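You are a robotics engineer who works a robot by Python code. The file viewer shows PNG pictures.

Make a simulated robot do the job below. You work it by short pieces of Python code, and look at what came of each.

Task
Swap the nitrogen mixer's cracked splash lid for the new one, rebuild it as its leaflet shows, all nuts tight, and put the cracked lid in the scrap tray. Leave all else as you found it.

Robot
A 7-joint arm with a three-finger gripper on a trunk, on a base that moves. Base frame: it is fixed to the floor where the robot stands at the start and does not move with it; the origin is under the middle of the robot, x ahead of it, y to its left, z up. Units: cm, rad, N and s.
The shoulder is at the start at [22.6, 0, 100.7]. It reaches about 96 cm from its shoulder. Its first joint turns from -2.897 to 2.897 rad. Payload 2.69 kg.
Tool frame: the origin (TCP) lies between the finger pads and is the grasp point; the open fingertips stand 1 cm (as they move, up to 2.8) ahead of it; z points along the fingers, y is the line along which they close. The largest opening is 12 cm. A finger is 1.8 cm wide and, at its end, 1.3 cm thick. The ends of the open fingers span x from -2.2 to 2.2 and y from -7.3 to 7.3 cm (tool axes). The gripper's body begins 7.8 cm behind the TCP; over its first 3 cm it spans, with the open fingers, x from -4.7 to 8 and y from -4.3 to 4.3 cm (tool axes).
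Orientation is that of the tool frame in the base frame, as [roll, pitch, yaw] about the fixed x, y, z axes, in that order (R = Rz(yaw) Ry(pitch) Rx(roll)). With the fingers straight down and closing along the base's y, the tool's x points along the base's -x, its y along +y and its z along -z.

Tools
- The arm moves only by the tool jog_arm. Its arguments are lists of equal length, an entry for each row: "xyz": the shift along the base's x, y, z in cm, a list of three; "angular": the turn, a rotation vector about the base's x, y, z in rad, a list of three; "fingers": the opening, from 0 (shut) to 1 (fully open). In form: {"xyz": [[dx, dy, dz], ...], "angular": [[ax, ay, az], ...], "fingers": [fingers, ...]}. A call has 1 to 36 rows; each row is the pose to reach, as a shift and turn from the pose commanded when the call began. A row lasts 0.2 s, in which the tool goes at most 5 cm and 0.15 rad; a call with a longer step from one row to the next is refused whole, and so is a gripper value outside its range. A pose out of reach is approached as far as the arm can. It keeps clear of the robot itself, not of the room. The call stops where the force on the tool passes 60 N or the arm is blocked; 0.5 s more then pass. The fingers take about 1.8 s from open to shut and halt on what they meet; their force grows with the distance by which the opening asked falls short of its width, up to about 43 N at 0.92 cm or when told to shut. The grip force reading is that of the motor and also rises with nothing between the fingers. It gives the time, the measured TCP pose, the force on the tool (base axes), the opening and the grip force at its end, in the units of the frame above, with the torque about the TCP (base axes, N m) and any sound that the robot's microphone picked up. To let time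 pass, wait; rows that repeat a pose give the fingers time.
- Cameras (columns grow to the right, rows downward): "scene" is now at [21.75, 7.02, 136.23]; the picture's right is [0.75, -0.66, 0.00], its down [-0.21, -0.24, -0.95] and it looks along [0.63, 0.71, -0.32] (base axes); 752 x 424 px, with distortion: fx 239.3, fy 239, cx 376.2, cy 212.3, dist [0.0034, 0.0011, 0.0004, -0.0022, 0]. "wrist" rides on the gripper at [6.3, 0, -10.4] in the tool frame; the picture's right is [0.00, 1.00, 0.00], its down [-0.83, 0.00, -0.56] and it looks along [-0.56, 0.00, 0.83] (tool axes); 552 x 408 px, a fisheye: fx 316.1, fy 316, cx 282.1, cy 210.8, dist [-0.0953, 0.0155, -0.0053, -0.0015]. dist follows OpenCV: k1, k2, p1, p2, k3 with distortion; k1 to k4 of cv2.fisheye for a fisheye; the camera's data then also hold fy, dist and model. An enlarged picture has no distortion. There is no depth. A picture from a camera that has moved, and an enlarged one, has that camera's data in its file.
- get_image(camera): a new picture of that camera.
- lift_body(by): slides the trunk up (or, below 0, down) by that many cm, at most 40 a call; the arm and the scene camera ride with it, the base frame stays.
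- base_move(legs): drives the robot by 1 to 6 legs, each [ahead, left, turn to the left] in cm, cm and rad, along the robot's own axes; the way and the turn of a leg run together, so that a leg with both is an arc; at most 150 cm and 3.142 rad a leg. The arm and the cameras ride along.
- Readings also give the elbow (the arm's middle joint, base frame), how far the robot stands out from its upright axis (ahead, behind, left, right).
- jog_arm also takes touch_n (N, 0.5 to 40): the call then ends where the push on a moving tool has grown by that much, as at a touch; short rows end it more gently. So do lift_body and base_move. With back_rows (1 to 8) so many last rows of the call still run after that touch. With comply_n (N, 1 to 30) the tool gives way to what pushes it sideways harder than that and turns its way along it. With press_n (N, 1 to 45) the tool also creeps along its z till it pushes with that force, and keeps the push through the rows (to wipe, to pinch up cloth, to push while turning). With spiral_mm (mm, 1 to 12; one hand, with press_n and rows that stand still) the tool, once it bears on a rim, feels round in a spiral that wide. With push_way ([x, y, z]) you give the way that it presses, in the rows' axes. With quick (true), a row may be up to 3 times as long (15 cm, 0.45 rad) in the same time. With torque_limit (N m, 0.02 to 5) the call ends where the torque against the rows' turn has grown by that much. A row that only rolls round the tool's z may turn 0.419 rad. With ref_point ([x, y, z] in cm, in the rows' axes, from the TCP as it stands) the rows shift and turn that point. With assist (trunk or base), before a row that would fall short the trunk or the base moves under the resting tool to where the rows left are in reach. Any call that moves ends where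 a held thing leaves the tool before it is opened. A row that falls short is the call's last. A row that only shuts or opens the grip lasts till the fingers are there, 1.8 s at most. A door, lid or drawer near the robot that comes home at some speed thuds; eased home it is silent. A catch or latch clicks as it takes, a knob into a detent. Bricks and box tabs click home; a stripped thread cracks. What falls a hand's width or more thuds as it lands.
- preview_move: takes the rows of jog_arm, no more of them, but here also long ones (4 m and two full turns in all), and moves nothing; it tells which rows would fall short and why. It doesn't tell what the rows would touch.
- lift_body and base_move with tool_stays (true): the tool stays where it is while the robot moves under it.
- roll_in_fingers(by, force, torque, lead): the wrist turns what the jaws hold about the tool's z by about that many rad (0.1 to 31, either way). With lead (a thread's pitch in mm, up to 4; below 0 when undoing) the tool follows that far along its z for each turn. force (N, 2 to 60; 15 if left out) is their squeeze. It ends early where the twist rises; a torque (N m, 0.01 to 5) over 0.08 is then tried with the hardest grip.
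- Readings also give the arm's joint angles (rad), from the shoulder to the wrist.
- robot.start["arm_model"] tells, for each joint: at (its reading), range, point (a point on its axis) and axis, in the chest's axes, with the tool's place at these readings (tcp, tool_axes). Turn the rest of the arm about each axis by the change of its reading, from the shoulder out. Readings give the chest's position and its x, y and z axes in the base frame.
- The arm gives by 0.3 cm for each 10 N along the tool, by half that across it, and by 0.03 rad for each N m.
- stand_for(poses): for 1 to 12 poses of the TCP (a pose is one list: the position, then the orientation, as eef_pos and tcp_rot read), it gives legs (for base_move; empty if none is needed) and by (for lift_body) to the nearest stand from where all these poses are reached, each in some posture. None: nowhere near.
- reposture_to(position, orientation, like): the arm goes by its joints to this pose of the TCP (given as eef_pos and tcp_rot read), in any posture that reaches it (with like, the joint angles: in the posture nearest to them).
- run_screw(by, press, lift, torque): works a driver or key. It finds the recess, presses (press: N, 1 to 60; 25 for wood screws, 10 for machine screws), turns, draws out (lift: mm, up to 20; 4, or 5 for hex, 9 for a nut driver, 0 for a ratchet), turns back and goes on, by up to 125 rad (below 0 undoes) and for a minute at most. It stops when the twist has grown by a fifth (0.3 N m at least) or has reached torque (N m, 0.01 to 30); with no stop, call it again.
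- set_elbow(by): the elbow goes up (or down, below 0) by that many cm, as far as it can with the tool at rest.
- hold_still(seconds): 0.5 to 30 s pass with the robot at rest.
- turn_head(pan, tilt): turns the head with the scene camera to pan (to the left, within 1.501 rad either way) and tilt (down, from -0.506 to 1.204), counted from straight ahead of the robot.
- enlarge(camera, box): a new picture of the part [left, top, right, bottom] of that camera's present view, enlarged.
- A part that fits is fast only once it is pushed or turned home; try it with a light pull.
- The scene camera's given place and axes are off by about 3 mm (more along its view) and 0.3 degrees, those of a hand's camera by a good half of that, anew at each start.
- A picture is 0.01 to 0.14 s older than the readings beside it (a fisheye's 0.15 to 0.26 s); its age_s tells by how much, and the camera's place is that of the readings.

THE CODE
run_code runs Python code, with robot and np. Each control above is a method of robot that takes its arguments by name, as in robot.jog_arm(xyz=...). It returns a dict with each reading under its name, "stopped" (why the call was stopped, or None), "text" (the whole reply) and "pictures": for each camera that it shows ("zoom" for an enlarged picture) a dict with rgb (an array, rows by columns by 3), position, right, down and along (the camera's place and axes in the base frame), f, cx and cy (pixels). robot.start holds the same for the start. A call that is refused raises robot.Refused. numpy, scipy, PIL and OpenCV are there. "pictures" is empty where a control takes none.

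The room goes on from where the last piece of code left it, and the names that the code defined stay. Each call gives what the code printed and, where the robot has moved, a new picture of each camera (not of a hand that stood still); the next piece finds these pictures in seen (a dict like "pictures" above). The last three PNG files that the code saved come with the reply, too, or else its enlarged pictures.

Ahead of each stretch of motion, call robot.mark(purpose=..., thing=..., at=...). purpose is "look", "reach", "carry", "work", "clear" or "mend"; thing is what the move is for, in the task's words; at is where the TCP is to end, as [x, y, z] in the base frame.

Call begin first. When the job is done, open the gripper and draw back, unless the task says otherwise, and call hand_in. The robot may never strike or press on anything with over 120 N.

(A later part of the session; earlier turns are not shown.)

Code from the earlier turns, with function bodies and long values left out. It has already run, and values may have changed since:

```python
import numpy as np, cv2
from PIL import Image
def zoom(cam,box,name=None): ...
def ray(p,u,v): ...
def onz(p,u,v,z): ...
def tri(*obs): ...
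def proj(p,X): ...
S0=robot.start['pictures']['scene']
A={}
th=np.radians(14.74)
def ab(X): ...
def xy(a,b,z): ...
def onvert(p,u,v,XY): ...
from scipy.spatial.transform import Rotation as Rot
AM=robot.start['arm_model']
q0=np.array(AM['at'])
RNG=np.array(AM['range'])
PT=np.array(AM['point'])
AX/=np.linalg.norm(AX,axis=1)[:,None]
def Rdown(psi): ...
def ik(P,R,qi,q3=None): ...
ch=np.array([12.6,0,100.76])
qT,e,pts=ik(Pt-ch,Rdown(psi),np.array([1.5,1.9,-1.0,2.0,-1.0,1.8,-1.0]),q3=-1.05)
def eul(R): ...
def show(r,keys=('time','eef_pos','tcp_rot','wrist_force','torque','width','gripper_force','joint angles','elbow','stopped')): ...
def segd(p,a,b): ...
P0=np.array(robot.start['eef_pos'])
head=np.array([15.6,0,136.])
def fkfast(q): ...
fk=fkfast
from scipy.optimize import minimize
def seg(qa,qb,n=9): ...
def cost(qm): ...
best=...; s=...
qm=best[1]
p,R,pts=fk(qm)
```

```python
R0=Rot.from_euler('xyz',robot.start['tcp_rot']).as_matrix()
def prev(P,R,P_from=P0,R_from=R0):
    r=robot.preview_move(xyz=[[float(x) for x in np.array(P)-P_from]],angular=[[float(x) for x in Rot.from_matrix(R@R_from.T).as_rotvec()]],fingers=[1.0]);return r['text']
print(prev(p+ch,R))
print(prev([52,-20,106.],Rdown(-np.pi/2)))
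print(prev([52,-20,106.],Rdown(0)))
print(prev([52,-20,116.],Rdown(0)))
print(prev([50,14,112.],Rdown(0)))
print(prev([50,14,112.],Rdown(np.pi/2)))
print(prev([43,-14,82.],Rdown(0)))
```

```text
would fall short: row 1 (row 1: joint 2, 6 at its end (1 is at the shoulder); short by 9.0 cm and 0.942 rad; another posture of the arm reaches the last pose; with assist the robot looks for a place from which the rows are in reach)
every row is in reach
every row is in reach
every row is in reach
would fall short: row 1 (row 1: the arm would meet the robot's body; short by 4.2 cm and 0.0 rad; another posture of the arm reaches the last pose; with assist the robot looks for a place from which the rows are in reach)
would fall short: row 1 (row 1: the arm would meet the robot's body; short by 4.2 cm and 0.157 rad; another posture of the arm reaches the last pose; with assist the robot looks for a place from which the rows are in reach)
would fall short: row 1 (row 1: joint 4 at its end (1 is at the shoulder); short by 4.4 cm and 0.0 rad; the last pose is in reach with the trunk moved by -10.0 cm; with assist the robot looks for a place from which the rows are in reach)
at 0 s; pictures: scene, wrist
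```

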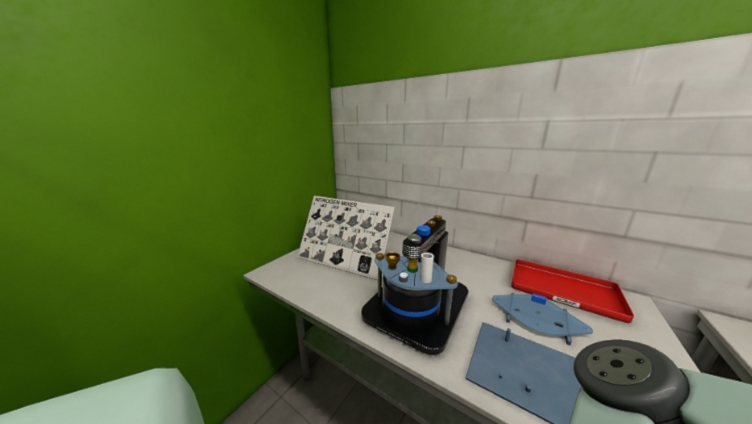

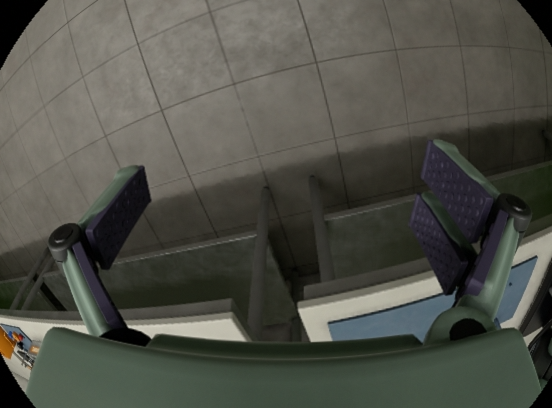

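```python
def tryq(q):
    p,R,pts=fk(np.array(q))
    try:
        r=robot.reposture_to(position=[float(x) for x in p+ch],orientation=eul(R),like=[float(x) for x in q]);show(r);return r
    except robot.Refused as e:
        print('refused',np.array(q),p+ch,e);return None
cands=[[0.6,0.9,-0.2,1.5,0.0,1.8,-0.05],[0.7,0.95,-0.35,1.5,-0.2,1.8,-0.2],[0.5,0.95,0.0,1.45,0.1,1.8,0.1],[0.55,1.0,-0.15,1.3,0.0,1.7,0.0]]
for q in cands:
    print(seg(q0,np.array(q)),seg(np.array(q),qT))
robot.mark(purpose='reach',thing='nitrogen mixer',at=[52,-20,106])
for q in cands:
    r=tryq(q)
    if r: break
```

```text
[ 44.61  15.75  35.42   0.     2.09 100.06  81.09  26.74] [ 35.42  10.86  39.93   0.     2.09 106.    81.09  30.08]
[ 53.57  18.97  31.83   0.     1.97 100.06  82.52  23.4 ] [ 26.7    5.93  42.04   0.     1.97 106.    82.52  33.33]
[ 38.44  13.11  38.24   0.     2.08 100.06  82.69  29.57] [ 45.84  16.72  36.01   0.     2.08 106.    82.69  27.49]
[ 51.02  17.1   36.93   0.     2.28 100.06  84.25  29.51] [ 42.65  14.61  41.07   0.     2.28 106.    84.25  32.69]
refused [ 0.6   0.9  -0.2   1.5   0.    1.8  -0.05] [ 56.58 -14.71 116.3 ] it found no way there; nothing moved
refused [ 0.7   0.95 -0.35  1.5  -0.2   1.8  -0.2 ] [ 59.29  -9.43 115.37] it found no way there; nothing moved
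refused [0.5  0.95 0.   1.45 0.1  1.8  0.1 ] [ 54.69 -20.14 118.32] it found no way there; nothing moved
refused [ 0.55  1.   -0.15  1.3   0.    1.7   0.  ] [ 62.71 -17.48 120.64] it found no way there; nothing moved
at 0 s; pictures: scene, wrist
```

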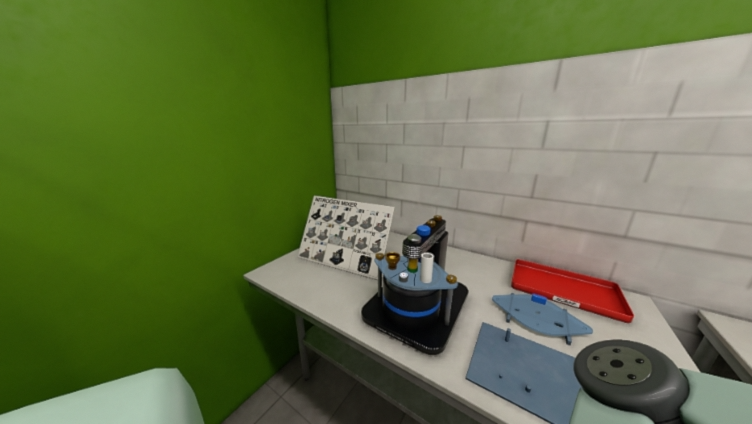

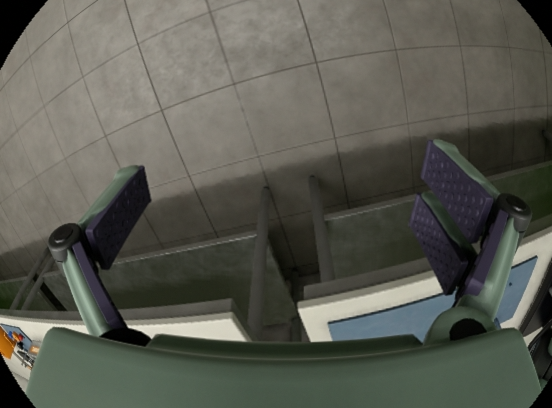

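```python
qm=np.array([0.56,0.9,-0.14,1.5,0.05,1.92,-0.05])
for s in (0.7,0.5,0.3,0.15):
    q=q0+s*(qm-q0);q[5]=min(q[5],1.95)
    r=tryq(q)
    if r: break
```

```text
time: 2.5
eef_pos: [41.79, -20.38, 118.26]
tcp_rot: [3.054, -1.43, 3.113]
wrist_force: [-0.3, 0.4, 1.5]
torque: [0.04, -0.03, 0.0]
width: 11.99
gripper_force: 0.1
joint angles: [-0.44, 1.991, 1.386, 1.709, -0.337, 1.937, 1.492]
elbow: [53.41, 10.5, 116.29]
trunk travel left (down, up): [-58.4, 2.9]
robot x, y, heading: [0.5, 0.25, -0.005]
stands out: [69.5, 30.6, 30.6, 30.6]
chest position: [12.62, 0.04, 100.8]
chest axes: [[1.0, 0.0, 0.0], [0.0, 1.0, 0.0001], [0.0, -0.0001, 1.0]]
head pan, tilt: [0.852, 0.321]
at 2 s; pictures: scene, wrist
```

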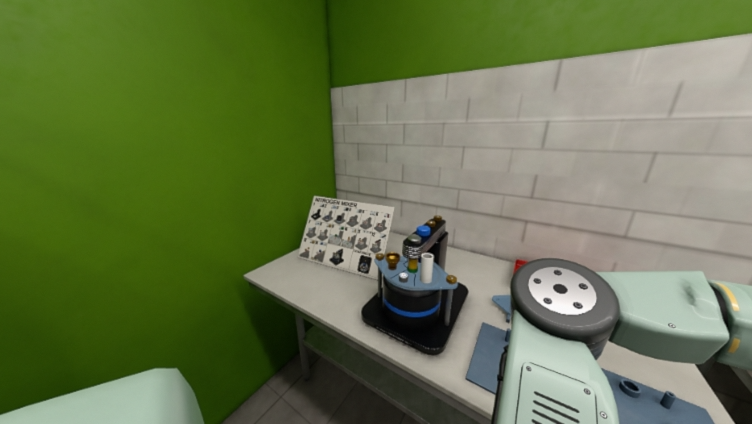

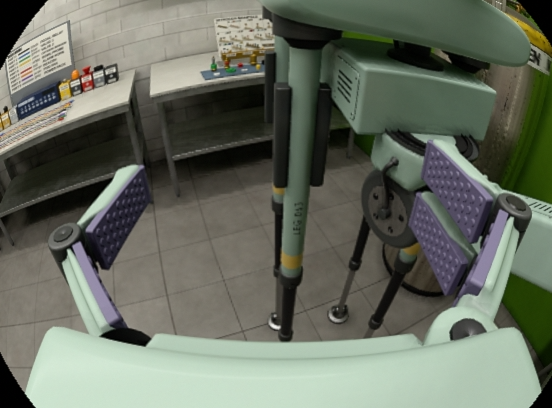

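```python
W1=seen['wrist'];S1=seen['scene']
print({k:v for k,v in W1.items() if k!='rgb'})
for uv in [(275,322),(338,314),(286,338),(372,325)]: print(uv,onz(W1,*uv,1.5))
for uv in [(308,40),(290,260),(286,335)]:
    o,d=ray(W1,*uv);print(uv,d,[o+d*(x-o[0])/d[0] for x in (25,20,15)])
A['mat2']=zoom('scene',[595,350,725,424],'a.png')
Image.fromarray(W1['rgb']).resize((1104,816),Image.LANCZOS).save('b.png')
```

```text
{'position': array([ 51.17, -21.46, 125.92]), 'right': array([0.12, 0.99, 0.02]), 'down': array([ 0.66, -0.06, -0.75]), 'along': array([-0.74,  0.1 , -0.67]), 'f': 316.1, 'cx': 282.1, 'cy': 210.8, 'fy': 316.0, 'dist': array([-0.1 ,  0.02, -0.01, -0.  ]), 'model': 'fisheye', 'age_s': 0.217}
(275, 322) [-14.25 -14.75   1.5 ]
(338, 314) [-14.69  14.04   1.5 ]
(286, 338) [ -5.62 -10.92   1.5 ]
(372, 325) [-5.92 28.48  1.5 ]
(308, 40) [-0.97  0.2  -0.17] [array([ 25.  , -16.13, 121.38]), array([ 20.  , -15.12, 120.51]), array([ 15.  , -14.1 , 119.64])]
(290, 260) [-0.62  0.11 -0.77] [array([ 25.  , -16.77,  93.55]), array([ 20.  , -15.87,  87.37]), array([ 15.  , -14.98,  81.19])]
(286, 335) [-0.42  0.08 -0.9 ] [array([ 25.  , -16.65,  70.06]), array([ 20.  , -15.73,  59.38]), array([ 15.  , -14.81,  48.71])]
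at 2 s; pictures: a.png, b.png
```

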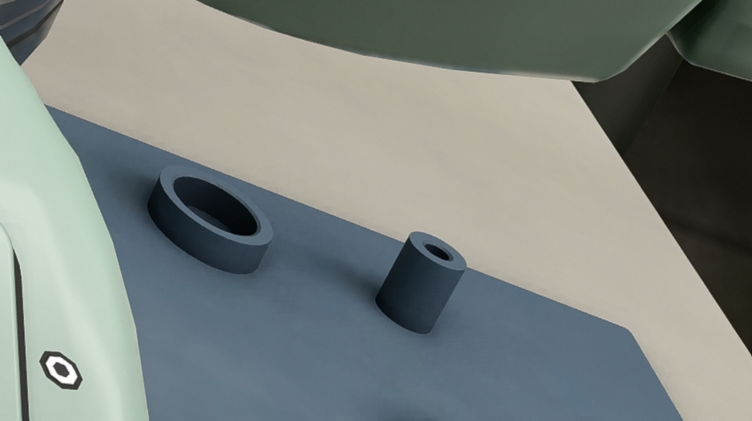

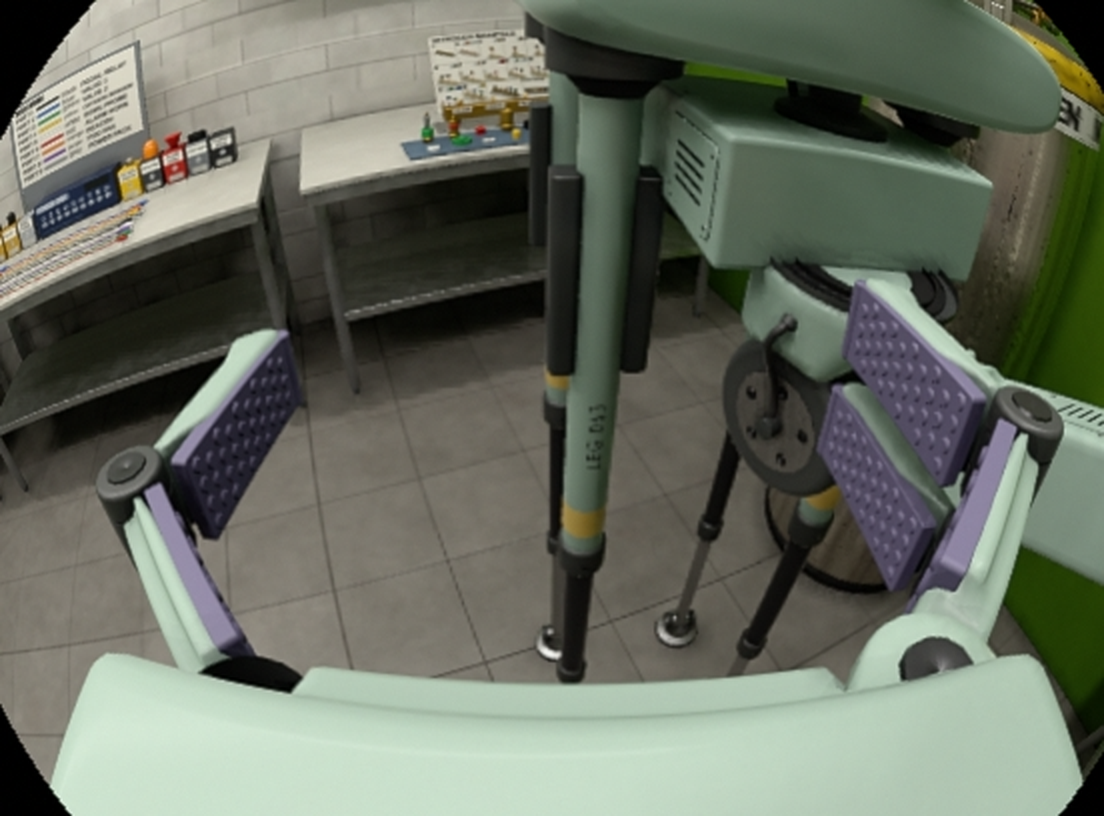

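```python
cur=r
qc=np.array(cur['joint angles']);p,R,pts=fk(qc);print(p+ch,eul(R),pts[3]+ch,pts[5]+ch)
q=q0+0.7*(qm-q0);q[5]=min(q[5],1.95);p,R,pts=fk(q);print(q,p+ch,eul(R),pts[3]+ch,pts[5]+ch)
for s in np.linspace(0,1,6):
    p,R,pts=fk(q0+(q-q0)*s);print(round(s,2),p+ch,'elbow',pts[3]+ch,'wrist',pts[5]+ch,R[:,2],R[:,0])
# plate outline from head camera at a few heights
for uv in [(0,403),(160,369),(178,370),(195,395),(205,423)]:
    print(uv,[onz(S1,*uv,z) for z in (124,127,130)])
for uv in [(530,64),(500,66),(440,58),(345,32),(270,10)]:
    o,d=ray(W1,*uv);print(uv,d,[o+d*t for t in (25,35,45)])
print(ab(onz(A['mat2'],210,205,81.9)),ab(onz(A['mat2'],404,310,80.7)),ab(onz(A['mat2'],628,328,80.7)))
```

```text
[ 41.9  -20.37 118.25] [3.044534568395747, -1.4309104462310849, 3.121159055920291] [ 53.58  10.75 116.04] [ 65.05 -23.12 121.51]
[0.35 1.13 0.18 1.71 0.35 1.95 0.24] [ 41.89 -20.36 118.24] [3.028489562513644, -1.4301570953720972, 3.1394381443146697] [ 54.38 -12.34  88.65] [ 65.05 -23.06 121.51]
0.0 [ 41.44 -25.32 100.06] elbow [ 58.23   1.93 106.72] wrist [ 41.45 -25.31 123.6 ] [-0. -0. -1.] [-1.  0.  0.]
0.2 [ 38.12 -26.59 104.21] elbow [ 58.67  -1.17 103.21] wrist [ 44.36 -24.55 126.81] [-0.27 -0.09 -0.96] [-0.96 -0.02  0.27]
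0.4 [ 36.13 -26.37 108.73] elbow [58.51 -4.26 99.62] wrist [ 48.55 -23.59 128.53] [-0.53 -0.12 -0.84] [-0.85 -0.01  0.53]
0.6 [ 35.99 -24.96 113.04] elbow [57.72 -7.23 95.97] wrist [ 53.73 -22.84 128.36] [-0.75 -0.09 -0.65] [-0.65  0.01  0.76]
0.8 [ 37.95 -22.79 116.44] elbow [56.33 -9.97 92.3 ] wrist [ 59.44 -22.62 126.05] [-0.91 -0.01 -0.41] [-0.41  0.02  0.91]
1.0 [ 41.89 -20.36 118.24] elbow [ 54.38 -12.34  88.65] wrist [ 65.05 -23.06 121.51] [-0.98  0.11 -0.14] [-0.14  0.    0.99]
(0, 403) [array([ 13.75,  24.96, 124.  ]), array([ 15.7 ,  20.58, 127.  ]), array([ 17.65,  16.2 , 130.  ])]
(160, 369) [array([ 19.36,  22.18, 124.  ]), array([ 19.94,  18.48, 127.  ]), array([ 20.52,  14.78, 130.  ])]
(178, 370) [array([ 20.08,  21.45, 124.  ]), array([ 20.49,  17.93, 127.  ]), array([ 20.89,  14.41, 130.  ])]
(195, 395) [array([ 20.61,  19.23, 124.  ]), array([ 20.89,  16.25, 127.  ]), array([ 21.16,  13.27, 130.  ])]
(205, 423) [array([ 20.8 ,  17.47, 124.  ]), array([ 21.03,  14.92, 127.  ]), array([ 21.26,  12.37, 130.  ])]
(530, 64) [-0.6   0.8  -0.03] [array([ 36.14,  -1.49, 125.2 ]), array([ 30.13,   6.49, 124.91]), array([ 24.12,  14.48, 124.62])]
(500, 66) [-0.68  0.73 -0.09] [array([ 34.27,  -3.17, 123.74]), array([ 27.51,   4.15, 122.86]), array([ 20.75,  11.47, 121.99])]
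(440, 58) [-0.8   0.58 -0.14] [array([ 31.09,  -6.99, 122.38]), array([ 23.06,  -1.2 , 120.96]), array([ 15.03,   4.59, 119.55])]
(345, 32) [-0.94  0.31 -0.13] [array([ 27.59, -13.78, 122.72]), array([ 18.16, -10.71, 121.45]), array([  8.73,  -7.64, 120.17])]
(270, 10) [-0.99  0.08 -0.07] [array([ 26.31, -19.45, 124.24]), array([ 16.36, -18.65, 123.57]), array([  6.42, -17.85, 122.9 ])]
[ 87.59 -24.51  81.9 ] [ 87.59 -30.13  80.7 ] [ 91.4 -36.9  80.7]
at 2 s; pictures: none, as the robot has not moved
```

```python
robot.mark(purpose='mend',thing='arm posture for the nitrogen mixer',at=[41.8,-20.4,118.3])
r=robot.set_elbow(by=-32);show(r)
qc=np.array(r['joint angles'])
print(seg(qc,qT))
```

```text
time: 4.6
eef_pos: [41.79, -20.36, 118.24]
tcp_rot: [3.046, -1.431, 3.117]
wrist_force: [-0.1, 0.3, -0.2]
torque: [0.0, 0.0, -0.01]
width: 11.99
gripper_force: 0.0
joint angles: [-0.258, 1.555, 0.993, 1.703, -0.073, 1.84, 0.998]
elbow: [58.39, 6.31, 101.98]
out of reach, approached as far as the arm can: row 1
trunk travel left (down, up): [-58.4, 2.9]
robot x, y, heading: [0.5, 0.25, -0.005]
stands out: [69.4, 30.6, 30.6, 30.6]
chest position: [12.56, -0.01, 100.39]
chest axes: [[1.0, 0.0, 0.0], [0.0, 1.0, 0.0], [0.0, 0.0, 1.0]]
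head pan, tilt: [0.852, 0.321]
[ 85.49  29.11  14.09   0.     1.43 106.   102.12   6.71]
at 5 s; pictures: scene, wrist
```

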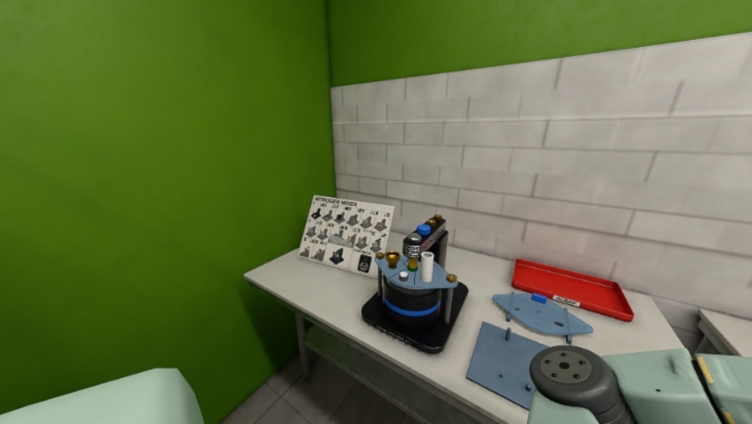

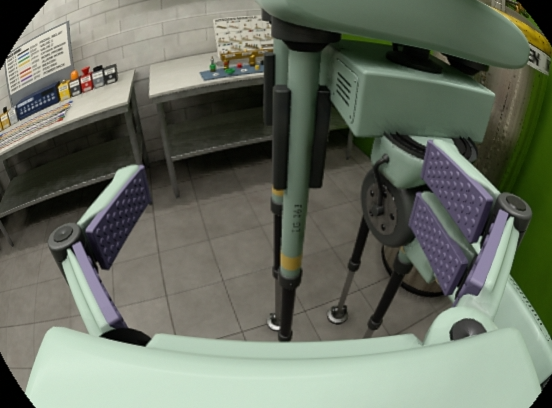

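```python
r=robot.set_elbow(by=-16);show(r)
qc=np.array(r['joint angles'])
print(seg(qc,qT))
```

```text
time: 6.5
eef_pos: [41.96, -20.4, 118.24]
tcp_rot: [3.038, -1.432, 3.133]
wrist_force: [0.3, 1.2, 0.1]
torque: [0.01, -0.01, 0.0]
width: 11.99
gripper_force: 0.0
joint angles: [0.499, 1.127, 0.0, 1.707, 0.417, 1.995, 0.108]
elbow: [52.69, -16.41, 88.24]
out of reach, approached as far as the arm can: row 1
trunk travel left (down, up): [-58.1, 3.2]
robot x, y, heading: [0.5, 0.25, -0.005]
stands out: [69.5, 30.6, 30.6, 30.6]
chest position: [12.57, 0.01, 100.52]
chest axes: [[1.0, 0.0001, 0.0], [-0.0001, 1.0, -0.0001], [0.0, 0.0001, 1.0]]
head pan, tilt: [0.852, 0.321]
[ 50.95  18.49  27.53   0.     1.43 106.    88.49  17.92]
at 7 s; pictures: scene, wrist
```

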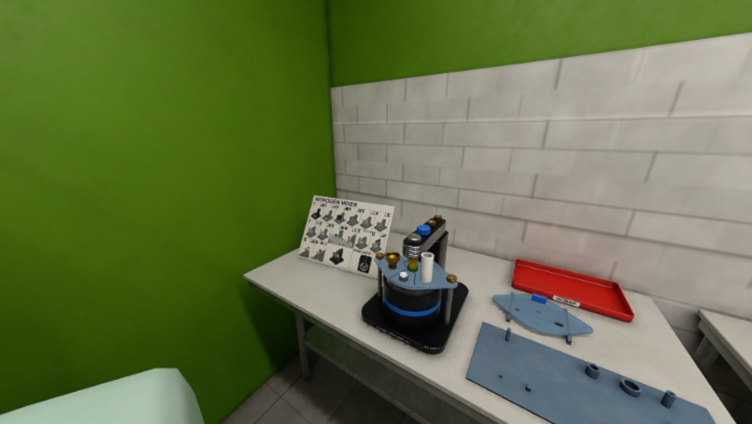

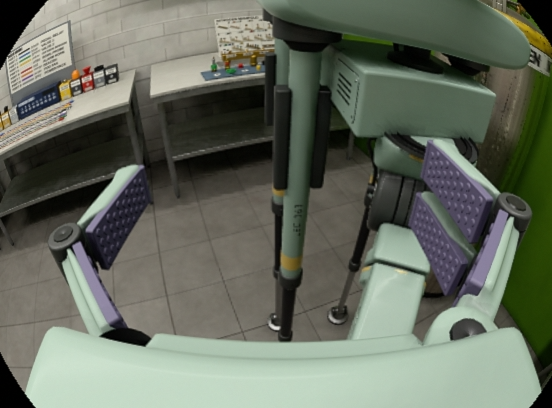

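```python
A['mat3']=zoom('scene',[570,350,700,424],'a.png')
A['mat4']=zoom('scene',[460,315,720,424],'b.png')
res=[]
for x in (48,54,60):
  for y in (-20,-10,0):
    for z in (100,106,112):
      for psi in (-np.pi/2,-0.8):
        Pt=np.array([x,y,z*1.]);o=[]
        for q3 in (-0.8,-1.2):
            q,e,pts=ik(Pt-ch,Rdown(psi),qT,q3=q3)
            if e<0.05: o.append((seg(qc,q),q))
        if o: res.append((max(t[0][1] for t in o),Pt,psi,o))
res.sort(key=lambda t:t[0])
for t in res[:14]:
    print(t[1],round(t[2],2))
    for s_,q in t[3]: print('    ',s_,q)
```

```text
[ 48.   0. 112.] -0.8
     [ 41.82  14.68  23.54   0.     1.43 112.    88.49  13.78] [ 1.44  2.16 -0.75  2.06 -0.63  1.85 -1.32]
     [ 41.82  14.68  23.54   0.     1.43 112.    88.49  13.78] [ 1.44  2.16 -0.75  2.06 -0.63  1.85 -1.32]
[ 48.   0. 112.] -1.57
     [ 41.82  14.68  23.54   0.     1.43 112.    88.49  13.78] [ 1.44  2.16 -0.75  2.06 -0.63  1.85 -0.55]
     [ 41.82  14.68  23.54   0.     1.43 112.    88.49  13.78] [ 1.44  2.16 -0.75  2.06 -0.63  1.85 -0.55]
[ 54.   0. 112.] -0.8
     [ 40.07  13.19  27.97   0.     1.43 112.    88.49  17.8 ] [ 1.14  2.01 -0.83  1.93 -0.83  2.01 -1.21]
     [ 45.03  15.79  25.73   0.     1.43 112.    88.49  16.23] [ 1.29  2.16 -0.9   1.93 -0.75  1.86 -1.36]
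[ 54.   0. 112.] -1.57
     [ 40.07  13.19  27.97   0.     1.43 112.    88.49  17.8 ] [ 1.14  2.01 -0.83  1.93 -0.83  2.01 -0.44]
     [ 45.03  15.8   25.73   0.     1.43 112.    88.49  16.22] [ 1.29  2.16 -0.9   1.93 -0.75  1.86 -0.59]
[ 48. -10. 112.] -0.8
     [ 41.28  16.39  24.18   0.     1.43 112.    88.49  14.69] [ 1.75  2.15 -0.8   2.02 -0.67  1.86 -1.69]
     [ 41.75  16.59  23.99   0.     1.43 112.    88.49  14.55] [ 1.77  2.16 -0.8   2.02 -0.67  1.85 -1.7 ]
[ 48. -10. 112.] -1.57
     [ 41.75  16.59  23.99   0.     1.43 112.    88.49  14.55] [ 1.77  2.16 -0.8   2.02 -0.67  1.85 -0.93]
     [ 41.75  16.59  23.99   0.     1.43 112.    88.49  14.55] [ 1.77  2.16 -0.8   2.02 -0.67  1.85 -0.93]
[ 48. -20. 112.] -0.8
     [ 38.81  14.86  27.89   0.     1.43 112.    88.49  18.14] [ 1.79  2.01 -0.85  1.9  -0.85  2.01 -1.89]
     [ 44.63  16.91  25.75   0.     1.43 112.    88.49  16.62] [ 1.93  2.16 -0.92  1.9  -0.76  1.86 -2.04]
[ 48. -20. 112.] -1.57
     [ 38.81  14.87  27.89   0.     1.43 112.    88.49  18.14] [ 1.79  2.01 -0.85  1.9  -0.85  2.01 -1.12]
     [ 44.63  16.91  25.75   0.     1.43 112.    88.49  16.62] [ 1.93  2.16 -0.92  1.9  -0.76  1.86 -1.27]
[ 60.   0. 112.] -0.8
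     [ 45.05  14.77  29.73   0.     1.43 112.    88.49  20.13] [ 1.04  2.03 -0.95  1.77 -0.94  2.01 -1.32]
     [ 49.37  17.05  28.14   0.     1.43 112.    88.49  18.92] [ 1.14  2.16 -1.04  1.77 -0.85  1.88 -1.43]
[ 60.   0. 112.] -1.57
     [ 45.05  14.77  29.73   0.     1.43 112.    88.49  20.13] [ 1.04  2.03 -0.95  1.77 -0.94  2.01 -0.55]
     [ 49.38  17.05  28.14   0.     1.43 112.    88.49  18.91] [ 1.14  2.16 -1.04  1.77 -0.85  1.88 -0.66]
[ 48.   0. 106.] -0.8
     [ 43.04  14.86  25.39   0.     1.43 106.    88.49  14.34] [ 1.34  1.99 -0.8   2.22 -0.75  1.83 -1.17]
     [ 48.73  17.69  22.77   0.     1.43 106.    88.49  12.46] [ 1.52  2.16 -0.83  2.22 -0.66  1.68 -1.36]
[ 48.   0. 106.] -1.57
     [ 43.49  15.1   25.18   0.     1.43 106.    88.49  14.19] [ 1.35  2.   -0.81  2.22 -0.74  1.82 -0.42]
     [ 48.73  17.69  22.77   0.     1.43 106.    88.49  12.46] [ 1.52  2.16 -0.83  2.22 -0.66  1.68 -0.59]
[ 54. -10. 112.] -0.8
     [ 39.9   15.35  28.31   0.     1.43 112.    88.49  18.37] [ 1.42  2.01 -0.87  1.89 -0.86  2.01 -1.54]
     [ 45.2   17.76  26.22   0.     1.43 112.    88.49  16.9 ] [ 1.56  2.16 -0.94  1.89 -0.77  1.87 -1.68]
[ 54. -10. 112.] -1.57
     [ 39.91  15.35  28.31   0.     1.43 112.    88.49  18.37] [ 1.42  2.01 -0.87  1.89 -0.86  2.01 -0.77]
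     [ 45.2   17.76  26.22   0.     1.43 112.    88.49  16.9 ] [ 1.56  2.16 -0.94  1.89 -0.77  1.87 -0.91]
at 7 s; pictures: a.png, b.png
```

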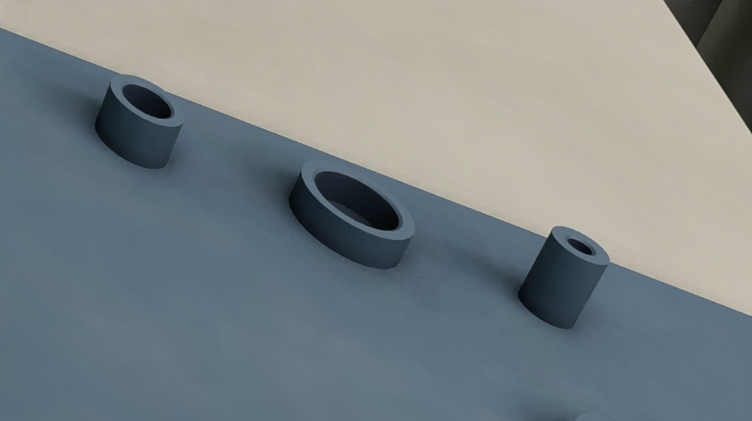

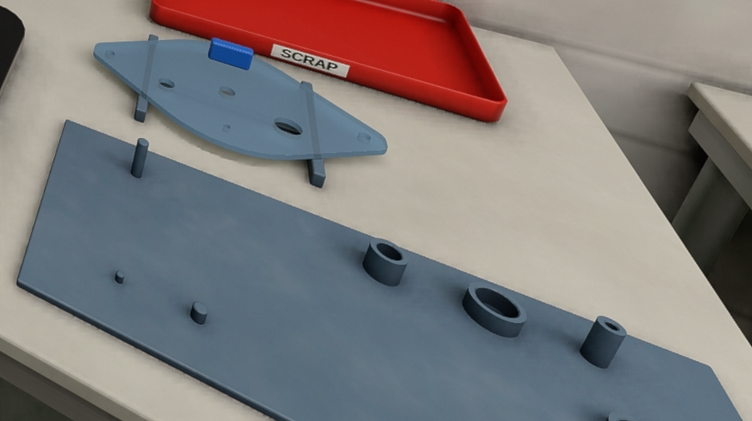

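```python
robot.mark(purpose='reach',thing='nitrogen mixer',at=[58,-5,112])
for Pt in ([58,-5,112.],[60,0,112.],[54,0,112.],[62,-10,112.]):
    q,e,pts=ik(np.array(Pt)-ch,Rdown(-np.pi/2),qT,q3=-0.9);print(q,seg(qc,q))
    try:
        r=robot.reposture_to(position=Pt,orientation=eul(Rdown(-np.pi/2)),like=[float(x) for x in q]);show(r);break
    except robot.Refused as e: print('refused',e)
```

```text
[ 1.21  2.02 -0.92  1.82 -0.91  2.01 -0.66] [ 42.92  15.28  29.31   0.     1.43 112.    88.49  19.46]
time: 9.1
eef_pos: [57.94, -5.05, 111.94]
tcp_rot: [-3.14, -0.001, 1.574]
wrist_force: [-0.5, -0.3, 0.1]
torque: [-0.02, 0.01, 0.03]
width: 11.99
gripper_force: 0.1
joint angles: [1.206, 2.028, -0.92, 1.803, -0.908, 2.012, -0.665]
elbow: [36.47, -28.41, 118.31]
trunk travel left (down, up): [-58.1, 3.2]
robot x, y, heading: [0.5, 0.25, -0.005]
stands out: [66.2, 30.6, 30.6, 35.4]
chest position: [12.53, -0.06, 100.34]
chest axes: [[1.0, 0.0, 0.0001], [0.0, 1.0, 0.0], [-0.0001, 0.0, 1.0]]
head pan, tilt: [0.852, 0.321]
at 9 s; pictures: scene, wrist
```

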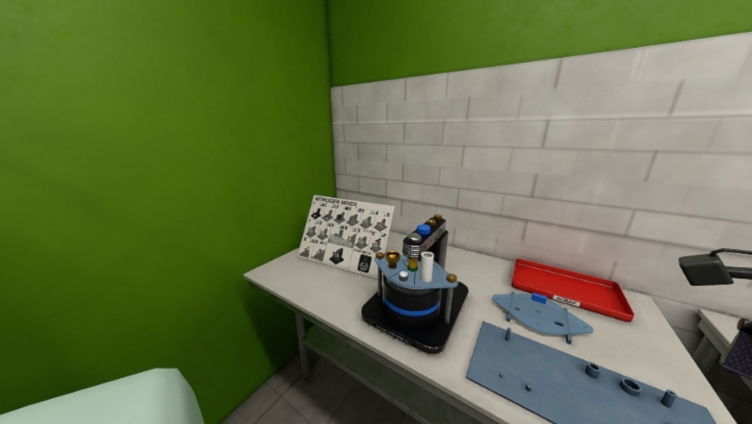

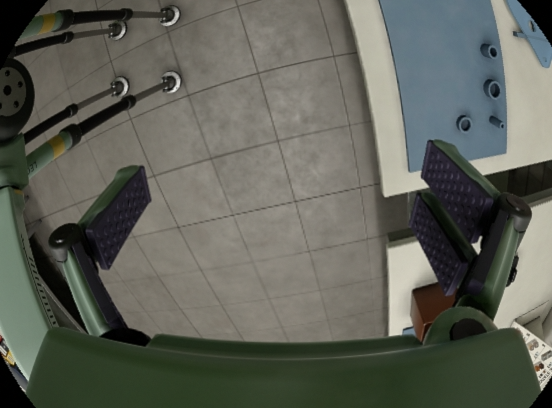

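```python
W2=seen['wrist'];S2=seen['scene']
A['w2']=zoom('wrist',[420,20,530,150],'a.png')
for uv in [(490,50),(493,88),(497,122),(464,123)]: print(ab(onz(W2,*uv,82)))
def Rz(a): return Rot.from_euler('z',a).as_matrix()
KEY=[('dome',(81.8,27.7,108.5),-1.57),('domeUp',(81.8,27.7,114),-1.57),('nutBup',(100,27.7,113),-1.57),('nutR',(81.8,16,98.5),-1.57),('nutL',(81.8,39.5,98.5),-1.57),('tab',(88,27.7,98.5),-1.57),('peg2',(74.2,0,83),-1.57),('peg3',(74.2,-5.6,83),-1.57),('peg1',(86.8,0,85),-1.57),('sock',(87.6,-30,85),-1.57),('sock4',(80,-27,85),-1.57),('mat',(77,-15,83),-1.57),('newtab',(109,-6.6,84.5),-1.57),('tray',(119,-12,84),-4.71)]
for (sa,sb,hd) in [(57,21,-0.45),(56,16,-0.45)]:
    Rb=Rz(hd);c=np.array([sa,sb,103.6])-Rb@np.array([10,0,0]);print('stand',sa,sb,hd,'centre',c-Rb@[12.6,0,0])
    for n,P,psi in KEY:
        out=[]
        for q3 in (-0.8,-1.5):
            q,e,pts=ik(Rb.T@(np.array(P)-c),Rb.T@Rdown(psi),np.array([1,1.7,-1.1,1.8,-1.2,1.9,0]),q3=q3)
            el=pts[3]+[12.6,0,0];leg=segd(np.array([14.5,-14.5]),np.array([22.6,0]),el[:2])
            out.append(f"{e:.2f} {q} el{Rb@pts[3]+c} leg{leg:.0f}")
        print(n,*out,sep='\n      ')
```

```text
[ 87.69 -18.9   82.  ]
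[ 87.47 -25.35  82.  ]
[ 88.17 -31.36  82.  ]
[ 80.74 -30.8   82.  ]
stand 57 21 -0.45 centre [ 36.65  30.83 103.6 ]
dome
      0.00 [ 0.57  1.94 -0.8   2.22 -0.78  1.88 -0.09] el[ 76.32  -5.53 118.82] leg17
      0.00 [ 0.8   2.16 -0.84  2.22 -0.67  1.67 -0.33] el[ 68.4   -5.29 125.68] leg16
domeUp
      0.00 [ 0.74  2.16 -0.77  2.08 -0.64  1.82 -0.29] el[ 69.96  -4.42 125.84] leg16
      0.00 [ 0.74  2.16 -0.77  2.08 -0.64  1.82 -0.29] el[ 69.96  -4.42 125.84] leg16
nutBup
      0.00 [ 0.32  1.99 -1.06  1.63 -1.08  2.01 -0.49] el[ 82.35   0.92 119.81] leg17
      0.00 [ 0.41  2.16 -1.2   1.63 -0.93  1.84 -0.6 ] el[ 78.5    1.08 124.8 ] leg17
nutR
      0.00 [ 0.87  1.55 -0.88  2.44 -1.02  2.01 -0.33] el[ 68.71 -13.19 105.16] leg16
      0.00 [ 1.3   2.16 -1.04  2.44 -0.81  1.41 -0.78] el[ 54.86  -7.92 125.23] leg13
nutL
      0.00 [-0.02  1.57 -0.97  2.29 -1.15  2.01  0.39] el[ 90.95   8.64 105.52] leg17
      0.00 [ 0.3   2.16 -1.19  2.29 -0.89  1.43  0.04] el[ 80.46   3.46 124.83] leg17
tab
      0.00 [ 0.4   1.57 -0.98  2.27 -1.16  2.01 -0.06] el[ 82.97  -4.11 105.56] leg17
      0.00 [ 0.71  2.16 -1.21  2.27 -0.9   1.43 -0.4 ] el[ 71.61  -4.43 124.78] leg17
peg2
      0.00 [ 1.65  1.2  -1.33  2.56 -1.59  2.01 -1.15] el[ 42.92 -10.    91.38] leg8
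      0.00 [ 1.73  1.7  -1.5   2.56 -1.44  1.5  -1.19] el[ 39.6  -10.31 108.65] leg7
peg3
      0.00 [ 1.69  1.2  -1.32  2.43 -1.64  2.01 -1.35] el[41.51 -9.38 91.54] leg8
      0.00 [ 1.76  1.64 -1.5   2.43 -1.47  1.56 -1.36] el[ 38.28  -9.83 106.41] leg7
peg1
      0.00 [ 1.22  1.26 -1.26  2.27 -1.62  2.01 -1.03] el[ 56.91 -13.74  93.5 ] leg14
      0.00 [ 1.31  1.74 -1.5   2.27 -1.4   1.52 -1.06] el[ 53.68 -14.49 109.77] leg13
sock
      0.00 [ 1.17  1.27 -1.04  1.4  -2.    2.01 -1.97] el[ 58.28 -14.03  94.65] leg14
      0.00 [ 1.28  1.62 -1.5   1.4  -1.54  1.65 -1.9 ] el[ 54.8  -15.05 105.6 ] leg13
sock4
      0.00 [ 1.42  1.27 -1.15  1.67 -1.86  2.01 -1.9 ] el[ 49.79 -13.19  94.23] leg11
      0.00 [ 1.51  1.63 -1.5   1.67 -1.5   1.64 -1.86] el[ 46.53 -13.55 105.98] leg10
mat
      0.00 [ 1.6   1.21 -1.27  2.12 -1.74  2.01 -1.6 ] el[ 44.22 -10.74  91.87] leg9
      0.00 [ 1.67  1.59 -1.5   2.12 -1.52  1.62 -1.57] el[ 41.06 -11.46 104.51] leg8
newtab
      0.00 [ 0.64  1.26 -1.05  1.43 -2.    2.01 -1.42] el[75.66 -8.51 94.14] leg17
      0.00 [ 0.75  1.61 -1.5   1.43 -1.54  1.65 -1.34] el[ 73.25 -11.28 105.22] leg16
tray
      0.00 [ 0.28  1.39 -0.8   0.67 -2.31  1.86  1.32] el[85.48 -0.95 99.61] leg17
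      0.00 [ 0.37  1.61 -1.5   0.67 -1.6   1.64  1.41] el[ 84.06  -2.97 105.1 ] leg17
stand 56 16 -0.45 centre [ 35.65  25.83 103.6 ]
dome
      0.00 [ 0.25  1.82 -0.8   2.16 -0.88  2.01  0.15] el[ 83.97  -4.03 114.79] leg17
      0.00 [ 0.57  2.16 -0.92  2.16 -0.72  1.68 -0.17] el[ 73.45  -6.89 125.52] leg17
domeUp
      0.00 [ 0.38  2.05 -0.8   2.02 -0.75  1.94 -0.02] el[ 78.81  -4.96 122.28] leg17
      0.00 [ 0.5   2.16 -0.84  2.02 -0.69  1.83 -0.15] el[ 74.66  -5.73 125.7 ] leg17
nutBup
      0.00 [ 0.17  1.99 -1.1   1.56 -1.11  2.01 -0.42] el[ 83.98  -0.14 119.89] leg17
      0.00 [ 0.25  2.16 -1.24  1.56 -0.95  1.85 -0.53] el[ 80.45  -0.33 124.68] leg17
nutR
      0.00 [ 0.66  1.55 -0.89  2.43 -1.03  2.01 -0.14] el[ 74.35 -15.14 105.19] leg17
      0.00 [ 1.09  2.16 -1.05  2.43 -0.82  1.42 -0.58] el[ 60.06 -12.74 125.19] leg15
nutL
      0.00 [-0.16  1.58 -1.02  2.18 -1.23  2.01  0.4 ] el[ 91.36   8.65 105.74] leg17
      0.00 [ 0.11  2.16 -1.28  2.18 -0.93  1.44  0.1 ] el[ 82.66   3.42 124.57] leg17
tab
      0.00 [ 0.24  1.58 -1.01  2.21 -1.21  2.01  0.03] el[ 85.74  -4.5  105.7 ] leg17
      0.00 [ 0.51  2.16 -1.26  2.21 -0.92  1.44 -0.28] el[ 75.43  -6.12 124.62] leg17
peg2
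      3.09 [ 1.49  1.22 -1.33  2.57 -1.53  2.01 -0.97] el[ 47.01 -17.02  91.88] leg11
      3.09 [ 1.57  2.13 -1.61  2.57 -1.23  1.11 -1.14] el[ 45.74 -13.13 122.44] leg10
peg3
      0.00 [ 1.62  1.2  -1.33  2.53 -1.6   2.01 -1.16] el[ 42.85 -15.42  91.42] leg9
      0.00 [ 1.69  1.69 -1.5   2.53 -1.45  1.52 -1.18] el[ 39.57 -15.93 107.96] leg8
peg1
      0.00 [ 1.11  1.25 -1.26  2.32 -1.6   2.01 -0.87] el[ 59.65 -18.52  93.43] leg15
      0.00 [ 1.21  1.76 -1.5   2.32 -1.38  1.49 -0.91] el[ 56.39 -19.47 110.68] leg14
sock
      0.00 [ 1.21  1.27 -1.11  1.56 -1.91  2.01 -1.81] el[ 56.2  -18.98  94.38] leg14
      0.00 [ 1.3   1.62 -1.5   1.56 -1.52  1.64 -1.76] el[ 52.96 -19.98 105.79] leg13
sock4
      0.00 [ 1.44  1.27 -1.19  1.83 -1.79  2.01 -1.74] el[ 48.12 -17.99  94.03] leg11
      0.00 [ 1.53  1.64 -1.5   1.83 -1.48  1.62 -1.72] el[ 44.95 -18.33 106.41] leg10
mat
      0.00 [ 1.58  1.21 -1.29  2.24 -1.7   2.01 -1.44] el[ 44.02 -16.01  91.74] leg9
      0.00 [ 1.65  1.6  -1.5   2.24 -1.5   1.61 -1.42] el[ 40.91 -16.85 104.99] leg8
newtab
      0.00 [ 0.59  1.26 -1.08  1.49 -1.96  2.01 -1.3 ] el[ 76.17 -12.47  94.05] leg17
      0.00 [ 0.7   1.61 -1.5   1.49 -1.54  1.64 -1.23] el[ 74.01 -15.33 105.26] leg17
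tray
      0.00 [ 0.25  1.34 -0.8   0.8  -2.31  1.91  1.44] el[84.83 -5.1  97.89] leg17
      0.00 [ 0.37  1.6  -1.5   0.8  -1.6   1.64  1.55] el[ 83.15  -7.86 105.01] leg17
at 9 s; pictures: a.png
```

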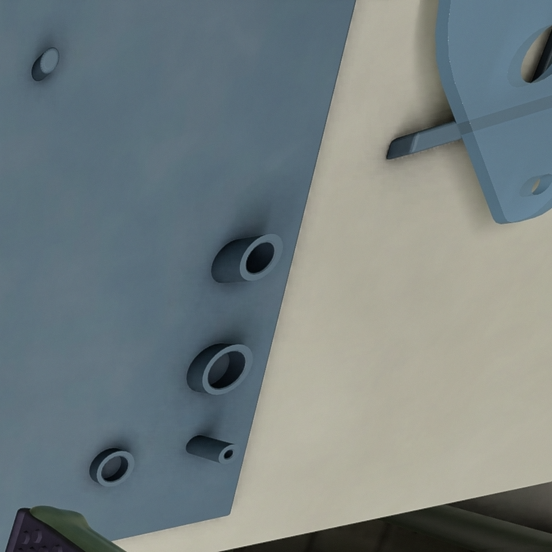

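```python
for uv in [(383,250),(390,272),(405,288),(425,295),(441,295)]: print(uv,onz(W1,*uv,0))
for uv in [(222,421),(300,354),(297,365)]: print(onz(S0,*uv,0),ab(onz(S0,*uv,0)))
print(ab(onz(S0,305,378,0)))
sa,sb,hd=56,17.5,-0.58
cen=xy(sa-22.6*np.cos(hd),sb-22.6*np.sin(hd),0);print(cen,th+hd)
print([cen+Rz(th+hd)@np.array([i*21.6,j*21.6,0]) for i in(1,-1) for j in (1,-1)])
print('TCP after',ab(cen+Rz(th+hd)@np.array([57.94,-5.05,111.9])))
```

```text
(383, 250) [-50.98  49.07   0.  ]
(390, 272) [-35.42  47.93  -0.  ]
(405, 288) [-23.83  52.84   0.  ]
(425, 295) [-17.1   62.76   0.  ]
(441, 295) [-14.78  72.5    0.  ]
[ 17.78 118.27   0.  ] [ 47.28 109.86   0.  ]
[ 62.9  128.71   0.  ] [ 93.58 108.47   0.  ]
[ 58.2  122.57   0.  ] [ 87.47 103.73   0.  ]
[84.7  93.08  0.  ]
[28.27 38.34  0.  ] -0.3227384682560358
[array([55.61, 51.97,  0.  ]), array([41.91, 11.  ,  0.  ]), array([14.64, 65.68,  0.  ]), array([ 0.94, 24.71,  0.  ])]
TCP after [ 82.79  -6.09 111.9 ]
at 9 s; pictures: none, as the robot has not moved
```

```python
t=th+hd
V=np.array([[np.sin(t),-(1-np.cos(t))],[1-np.cos(t),np.sin(t)]])/t
leg=np.linalg.solve(V,cen[:2]);print(leg)
robot.mark(purpose='reach',thing='nitrogen mixer',at=[81.6,15.2,112])
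r=robot.base_move(legs=[[float(leg[0]),float(leg[1]),float(t)]]);show(r)
r=robot.turn_head(pan=0.45,tilt=0.85);show(r)
```

```text
[21.84 42.57]
time: 12.8
eef_pos: [82.12, 15.63, 112.03]
tcp_rot: [3.141, -0.002, 1.257]
wrist_force: [0.3, 0.4, -0.7]
torque: [0.0, 0.03, 0.02]
width: 11.99
gripper_force: 0.1
joint angles: [1.206, 2.028, -0.918, 1.805, -0.908, 2.011, -0.663]
elbow: [54.28, 0.39, 118.09]
trunk travel left (down, up): [-58.0, 3.3]
robot x, y, heading: [28.57, 38.4, -0.318]
stands out: [66.2, 30.6, 30.6, 35.4]
chest position: [40.42, 34.53, 100.34]
chest axes: [[0.95, -0.3123, -0.0006], [0.3123, 0.95, -0.0004], [0.0007, 0.0001, 1.0]]
head pan, tilt: [0.852, 0.321]
time: 14.2
eef_pos: [81.92, 15.62, 111.85]
tcp_rot: [3.141, -0.002, 1.257]
wrist_force: [0.3, 0.5, -0.1]
torque: [0.01, 0.05, -0.01]
width: 11.99
gripper_force: 0.0
joint angles: [1.206, 2.028, -0.918, 1.805, -0.908, 2.011, -0.663]
elbow: [54.28, 0.39, 118.09]
trunk travel left (down, up): [-58.0, 3.3]
robot x, y, heading: [28.53, 38.38, -0.318]
stands out: [66.2, 30.6, 30.6, 35.4]
chest position: [40.37, 34.47, 100.44]
chest axes: [[0.95, -0.3121, 0.0], [0.3121, 0.95, 0.0], [0.0, 0.0, 1.0]]
head pan, tilt: [0.45, 0.85]
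at 14 s; pictures: scene, wrist
```

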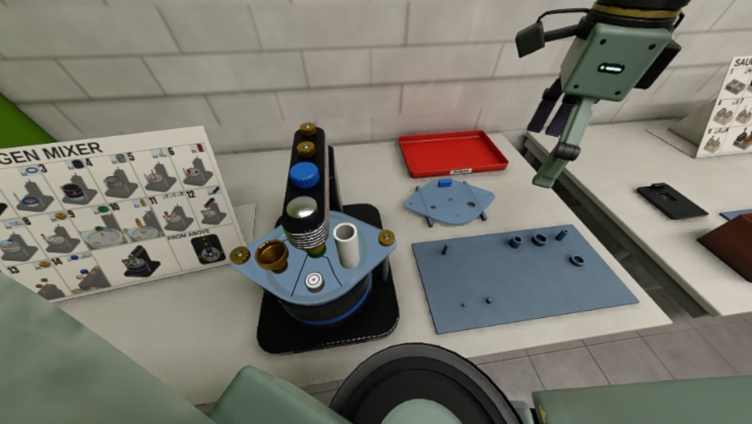

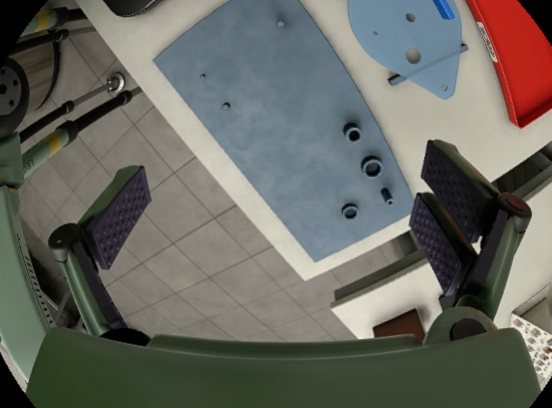

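```python
cur=r
S3=seen['scene'];W3=seen['wrist']
print({k:v for k,v in S3.items() if k!='rgb'})
B={}
B['lid']=zoom('scene',[225,205,405,310],'a.png')
B['arm']=zoom('scene',[260,115,360,235],'b.png')
B['leaf']=zoom('scene',[75,190,235,290],'c.png')
```

```text
{'position': array([ 51.  ,  34.57, 131.24]), 'right': array([ 0.13, -0.99,  0.  ]), 'down': array([-0.74, -0.1 , -0.66]), 'along': array([ 0.65,  0.09, -0.75]), 'f': 239.3, 'cx': 376.2, 'cy': 212.3, 'fy': 239.0, 'dist': array([ 0.,  0.,  0., -0.,  0.]), 'model': 'radial', 'age_s': 0.052}
at 14 s; pictures: a.png, b.png, c.png
```

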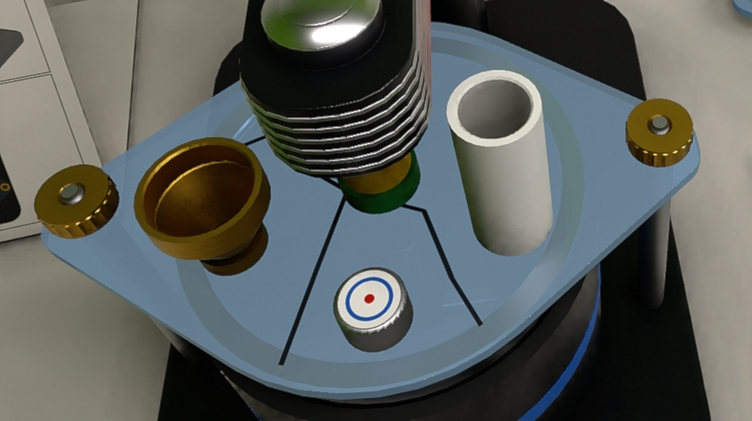

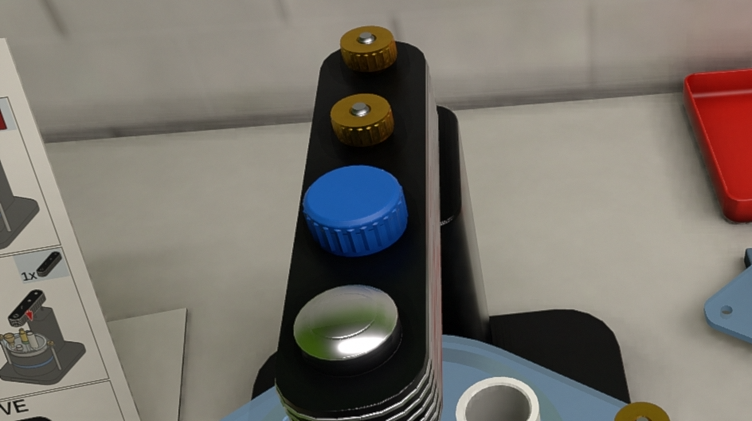

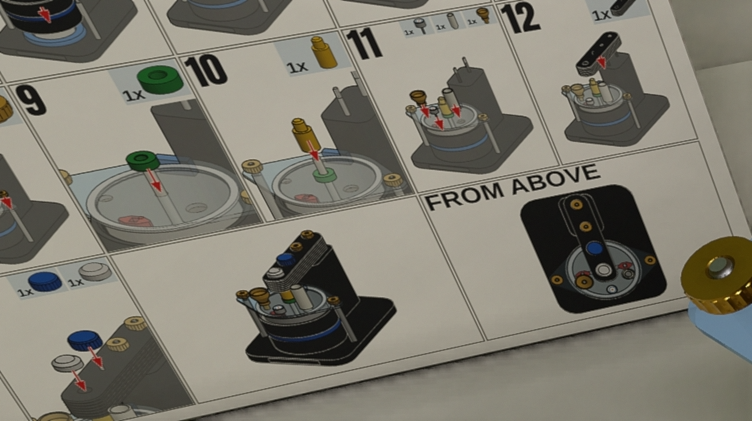

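```python
B['new']=zoom('scene',[398,168,506,232],'a.png')
B['mat']=zoom('scene',[430,222,600,315],'b.png')
B['leaf2']=zoom('scene',[0,205,130,305],'c.png')
```

```text
at 14 s; pictures: a.png, b.png, c.png
```

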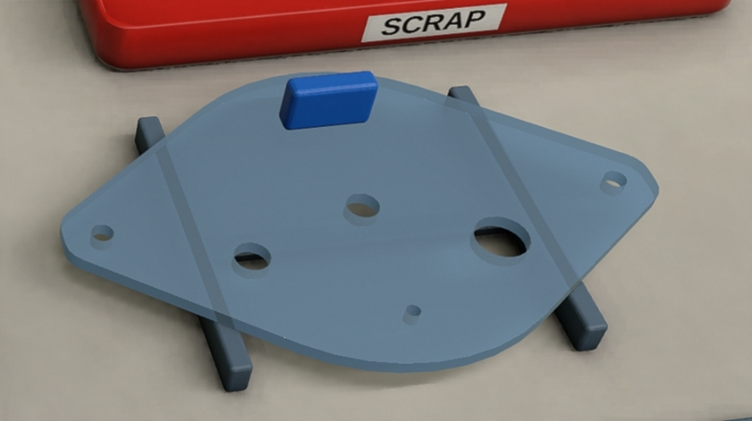

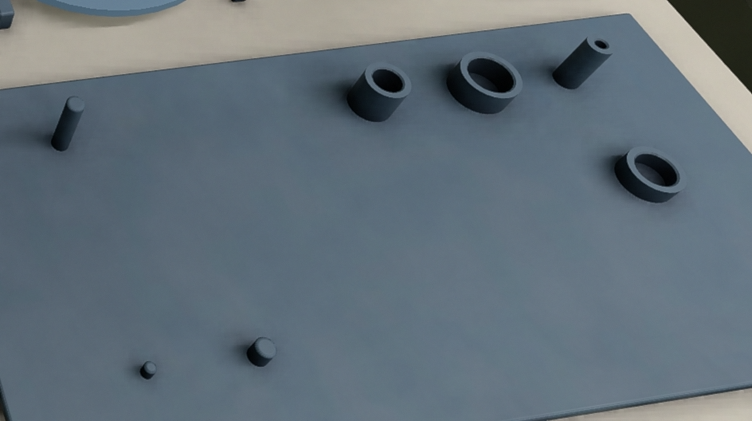

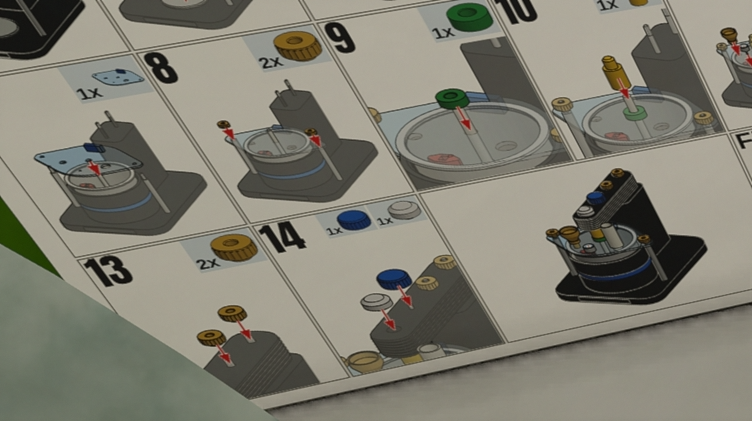

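```python
B['w_sock']=zoom('wrist',[325,115,425,230],'a.png')
B['w_peg']=zoom('wrist',[150,5,300,125],'b.png')
B['w_new']=zoom('wrist',[350,0,480,105],'c.png')
```

```text
at 14 s; pictures: a.png, b.png, c.png
```

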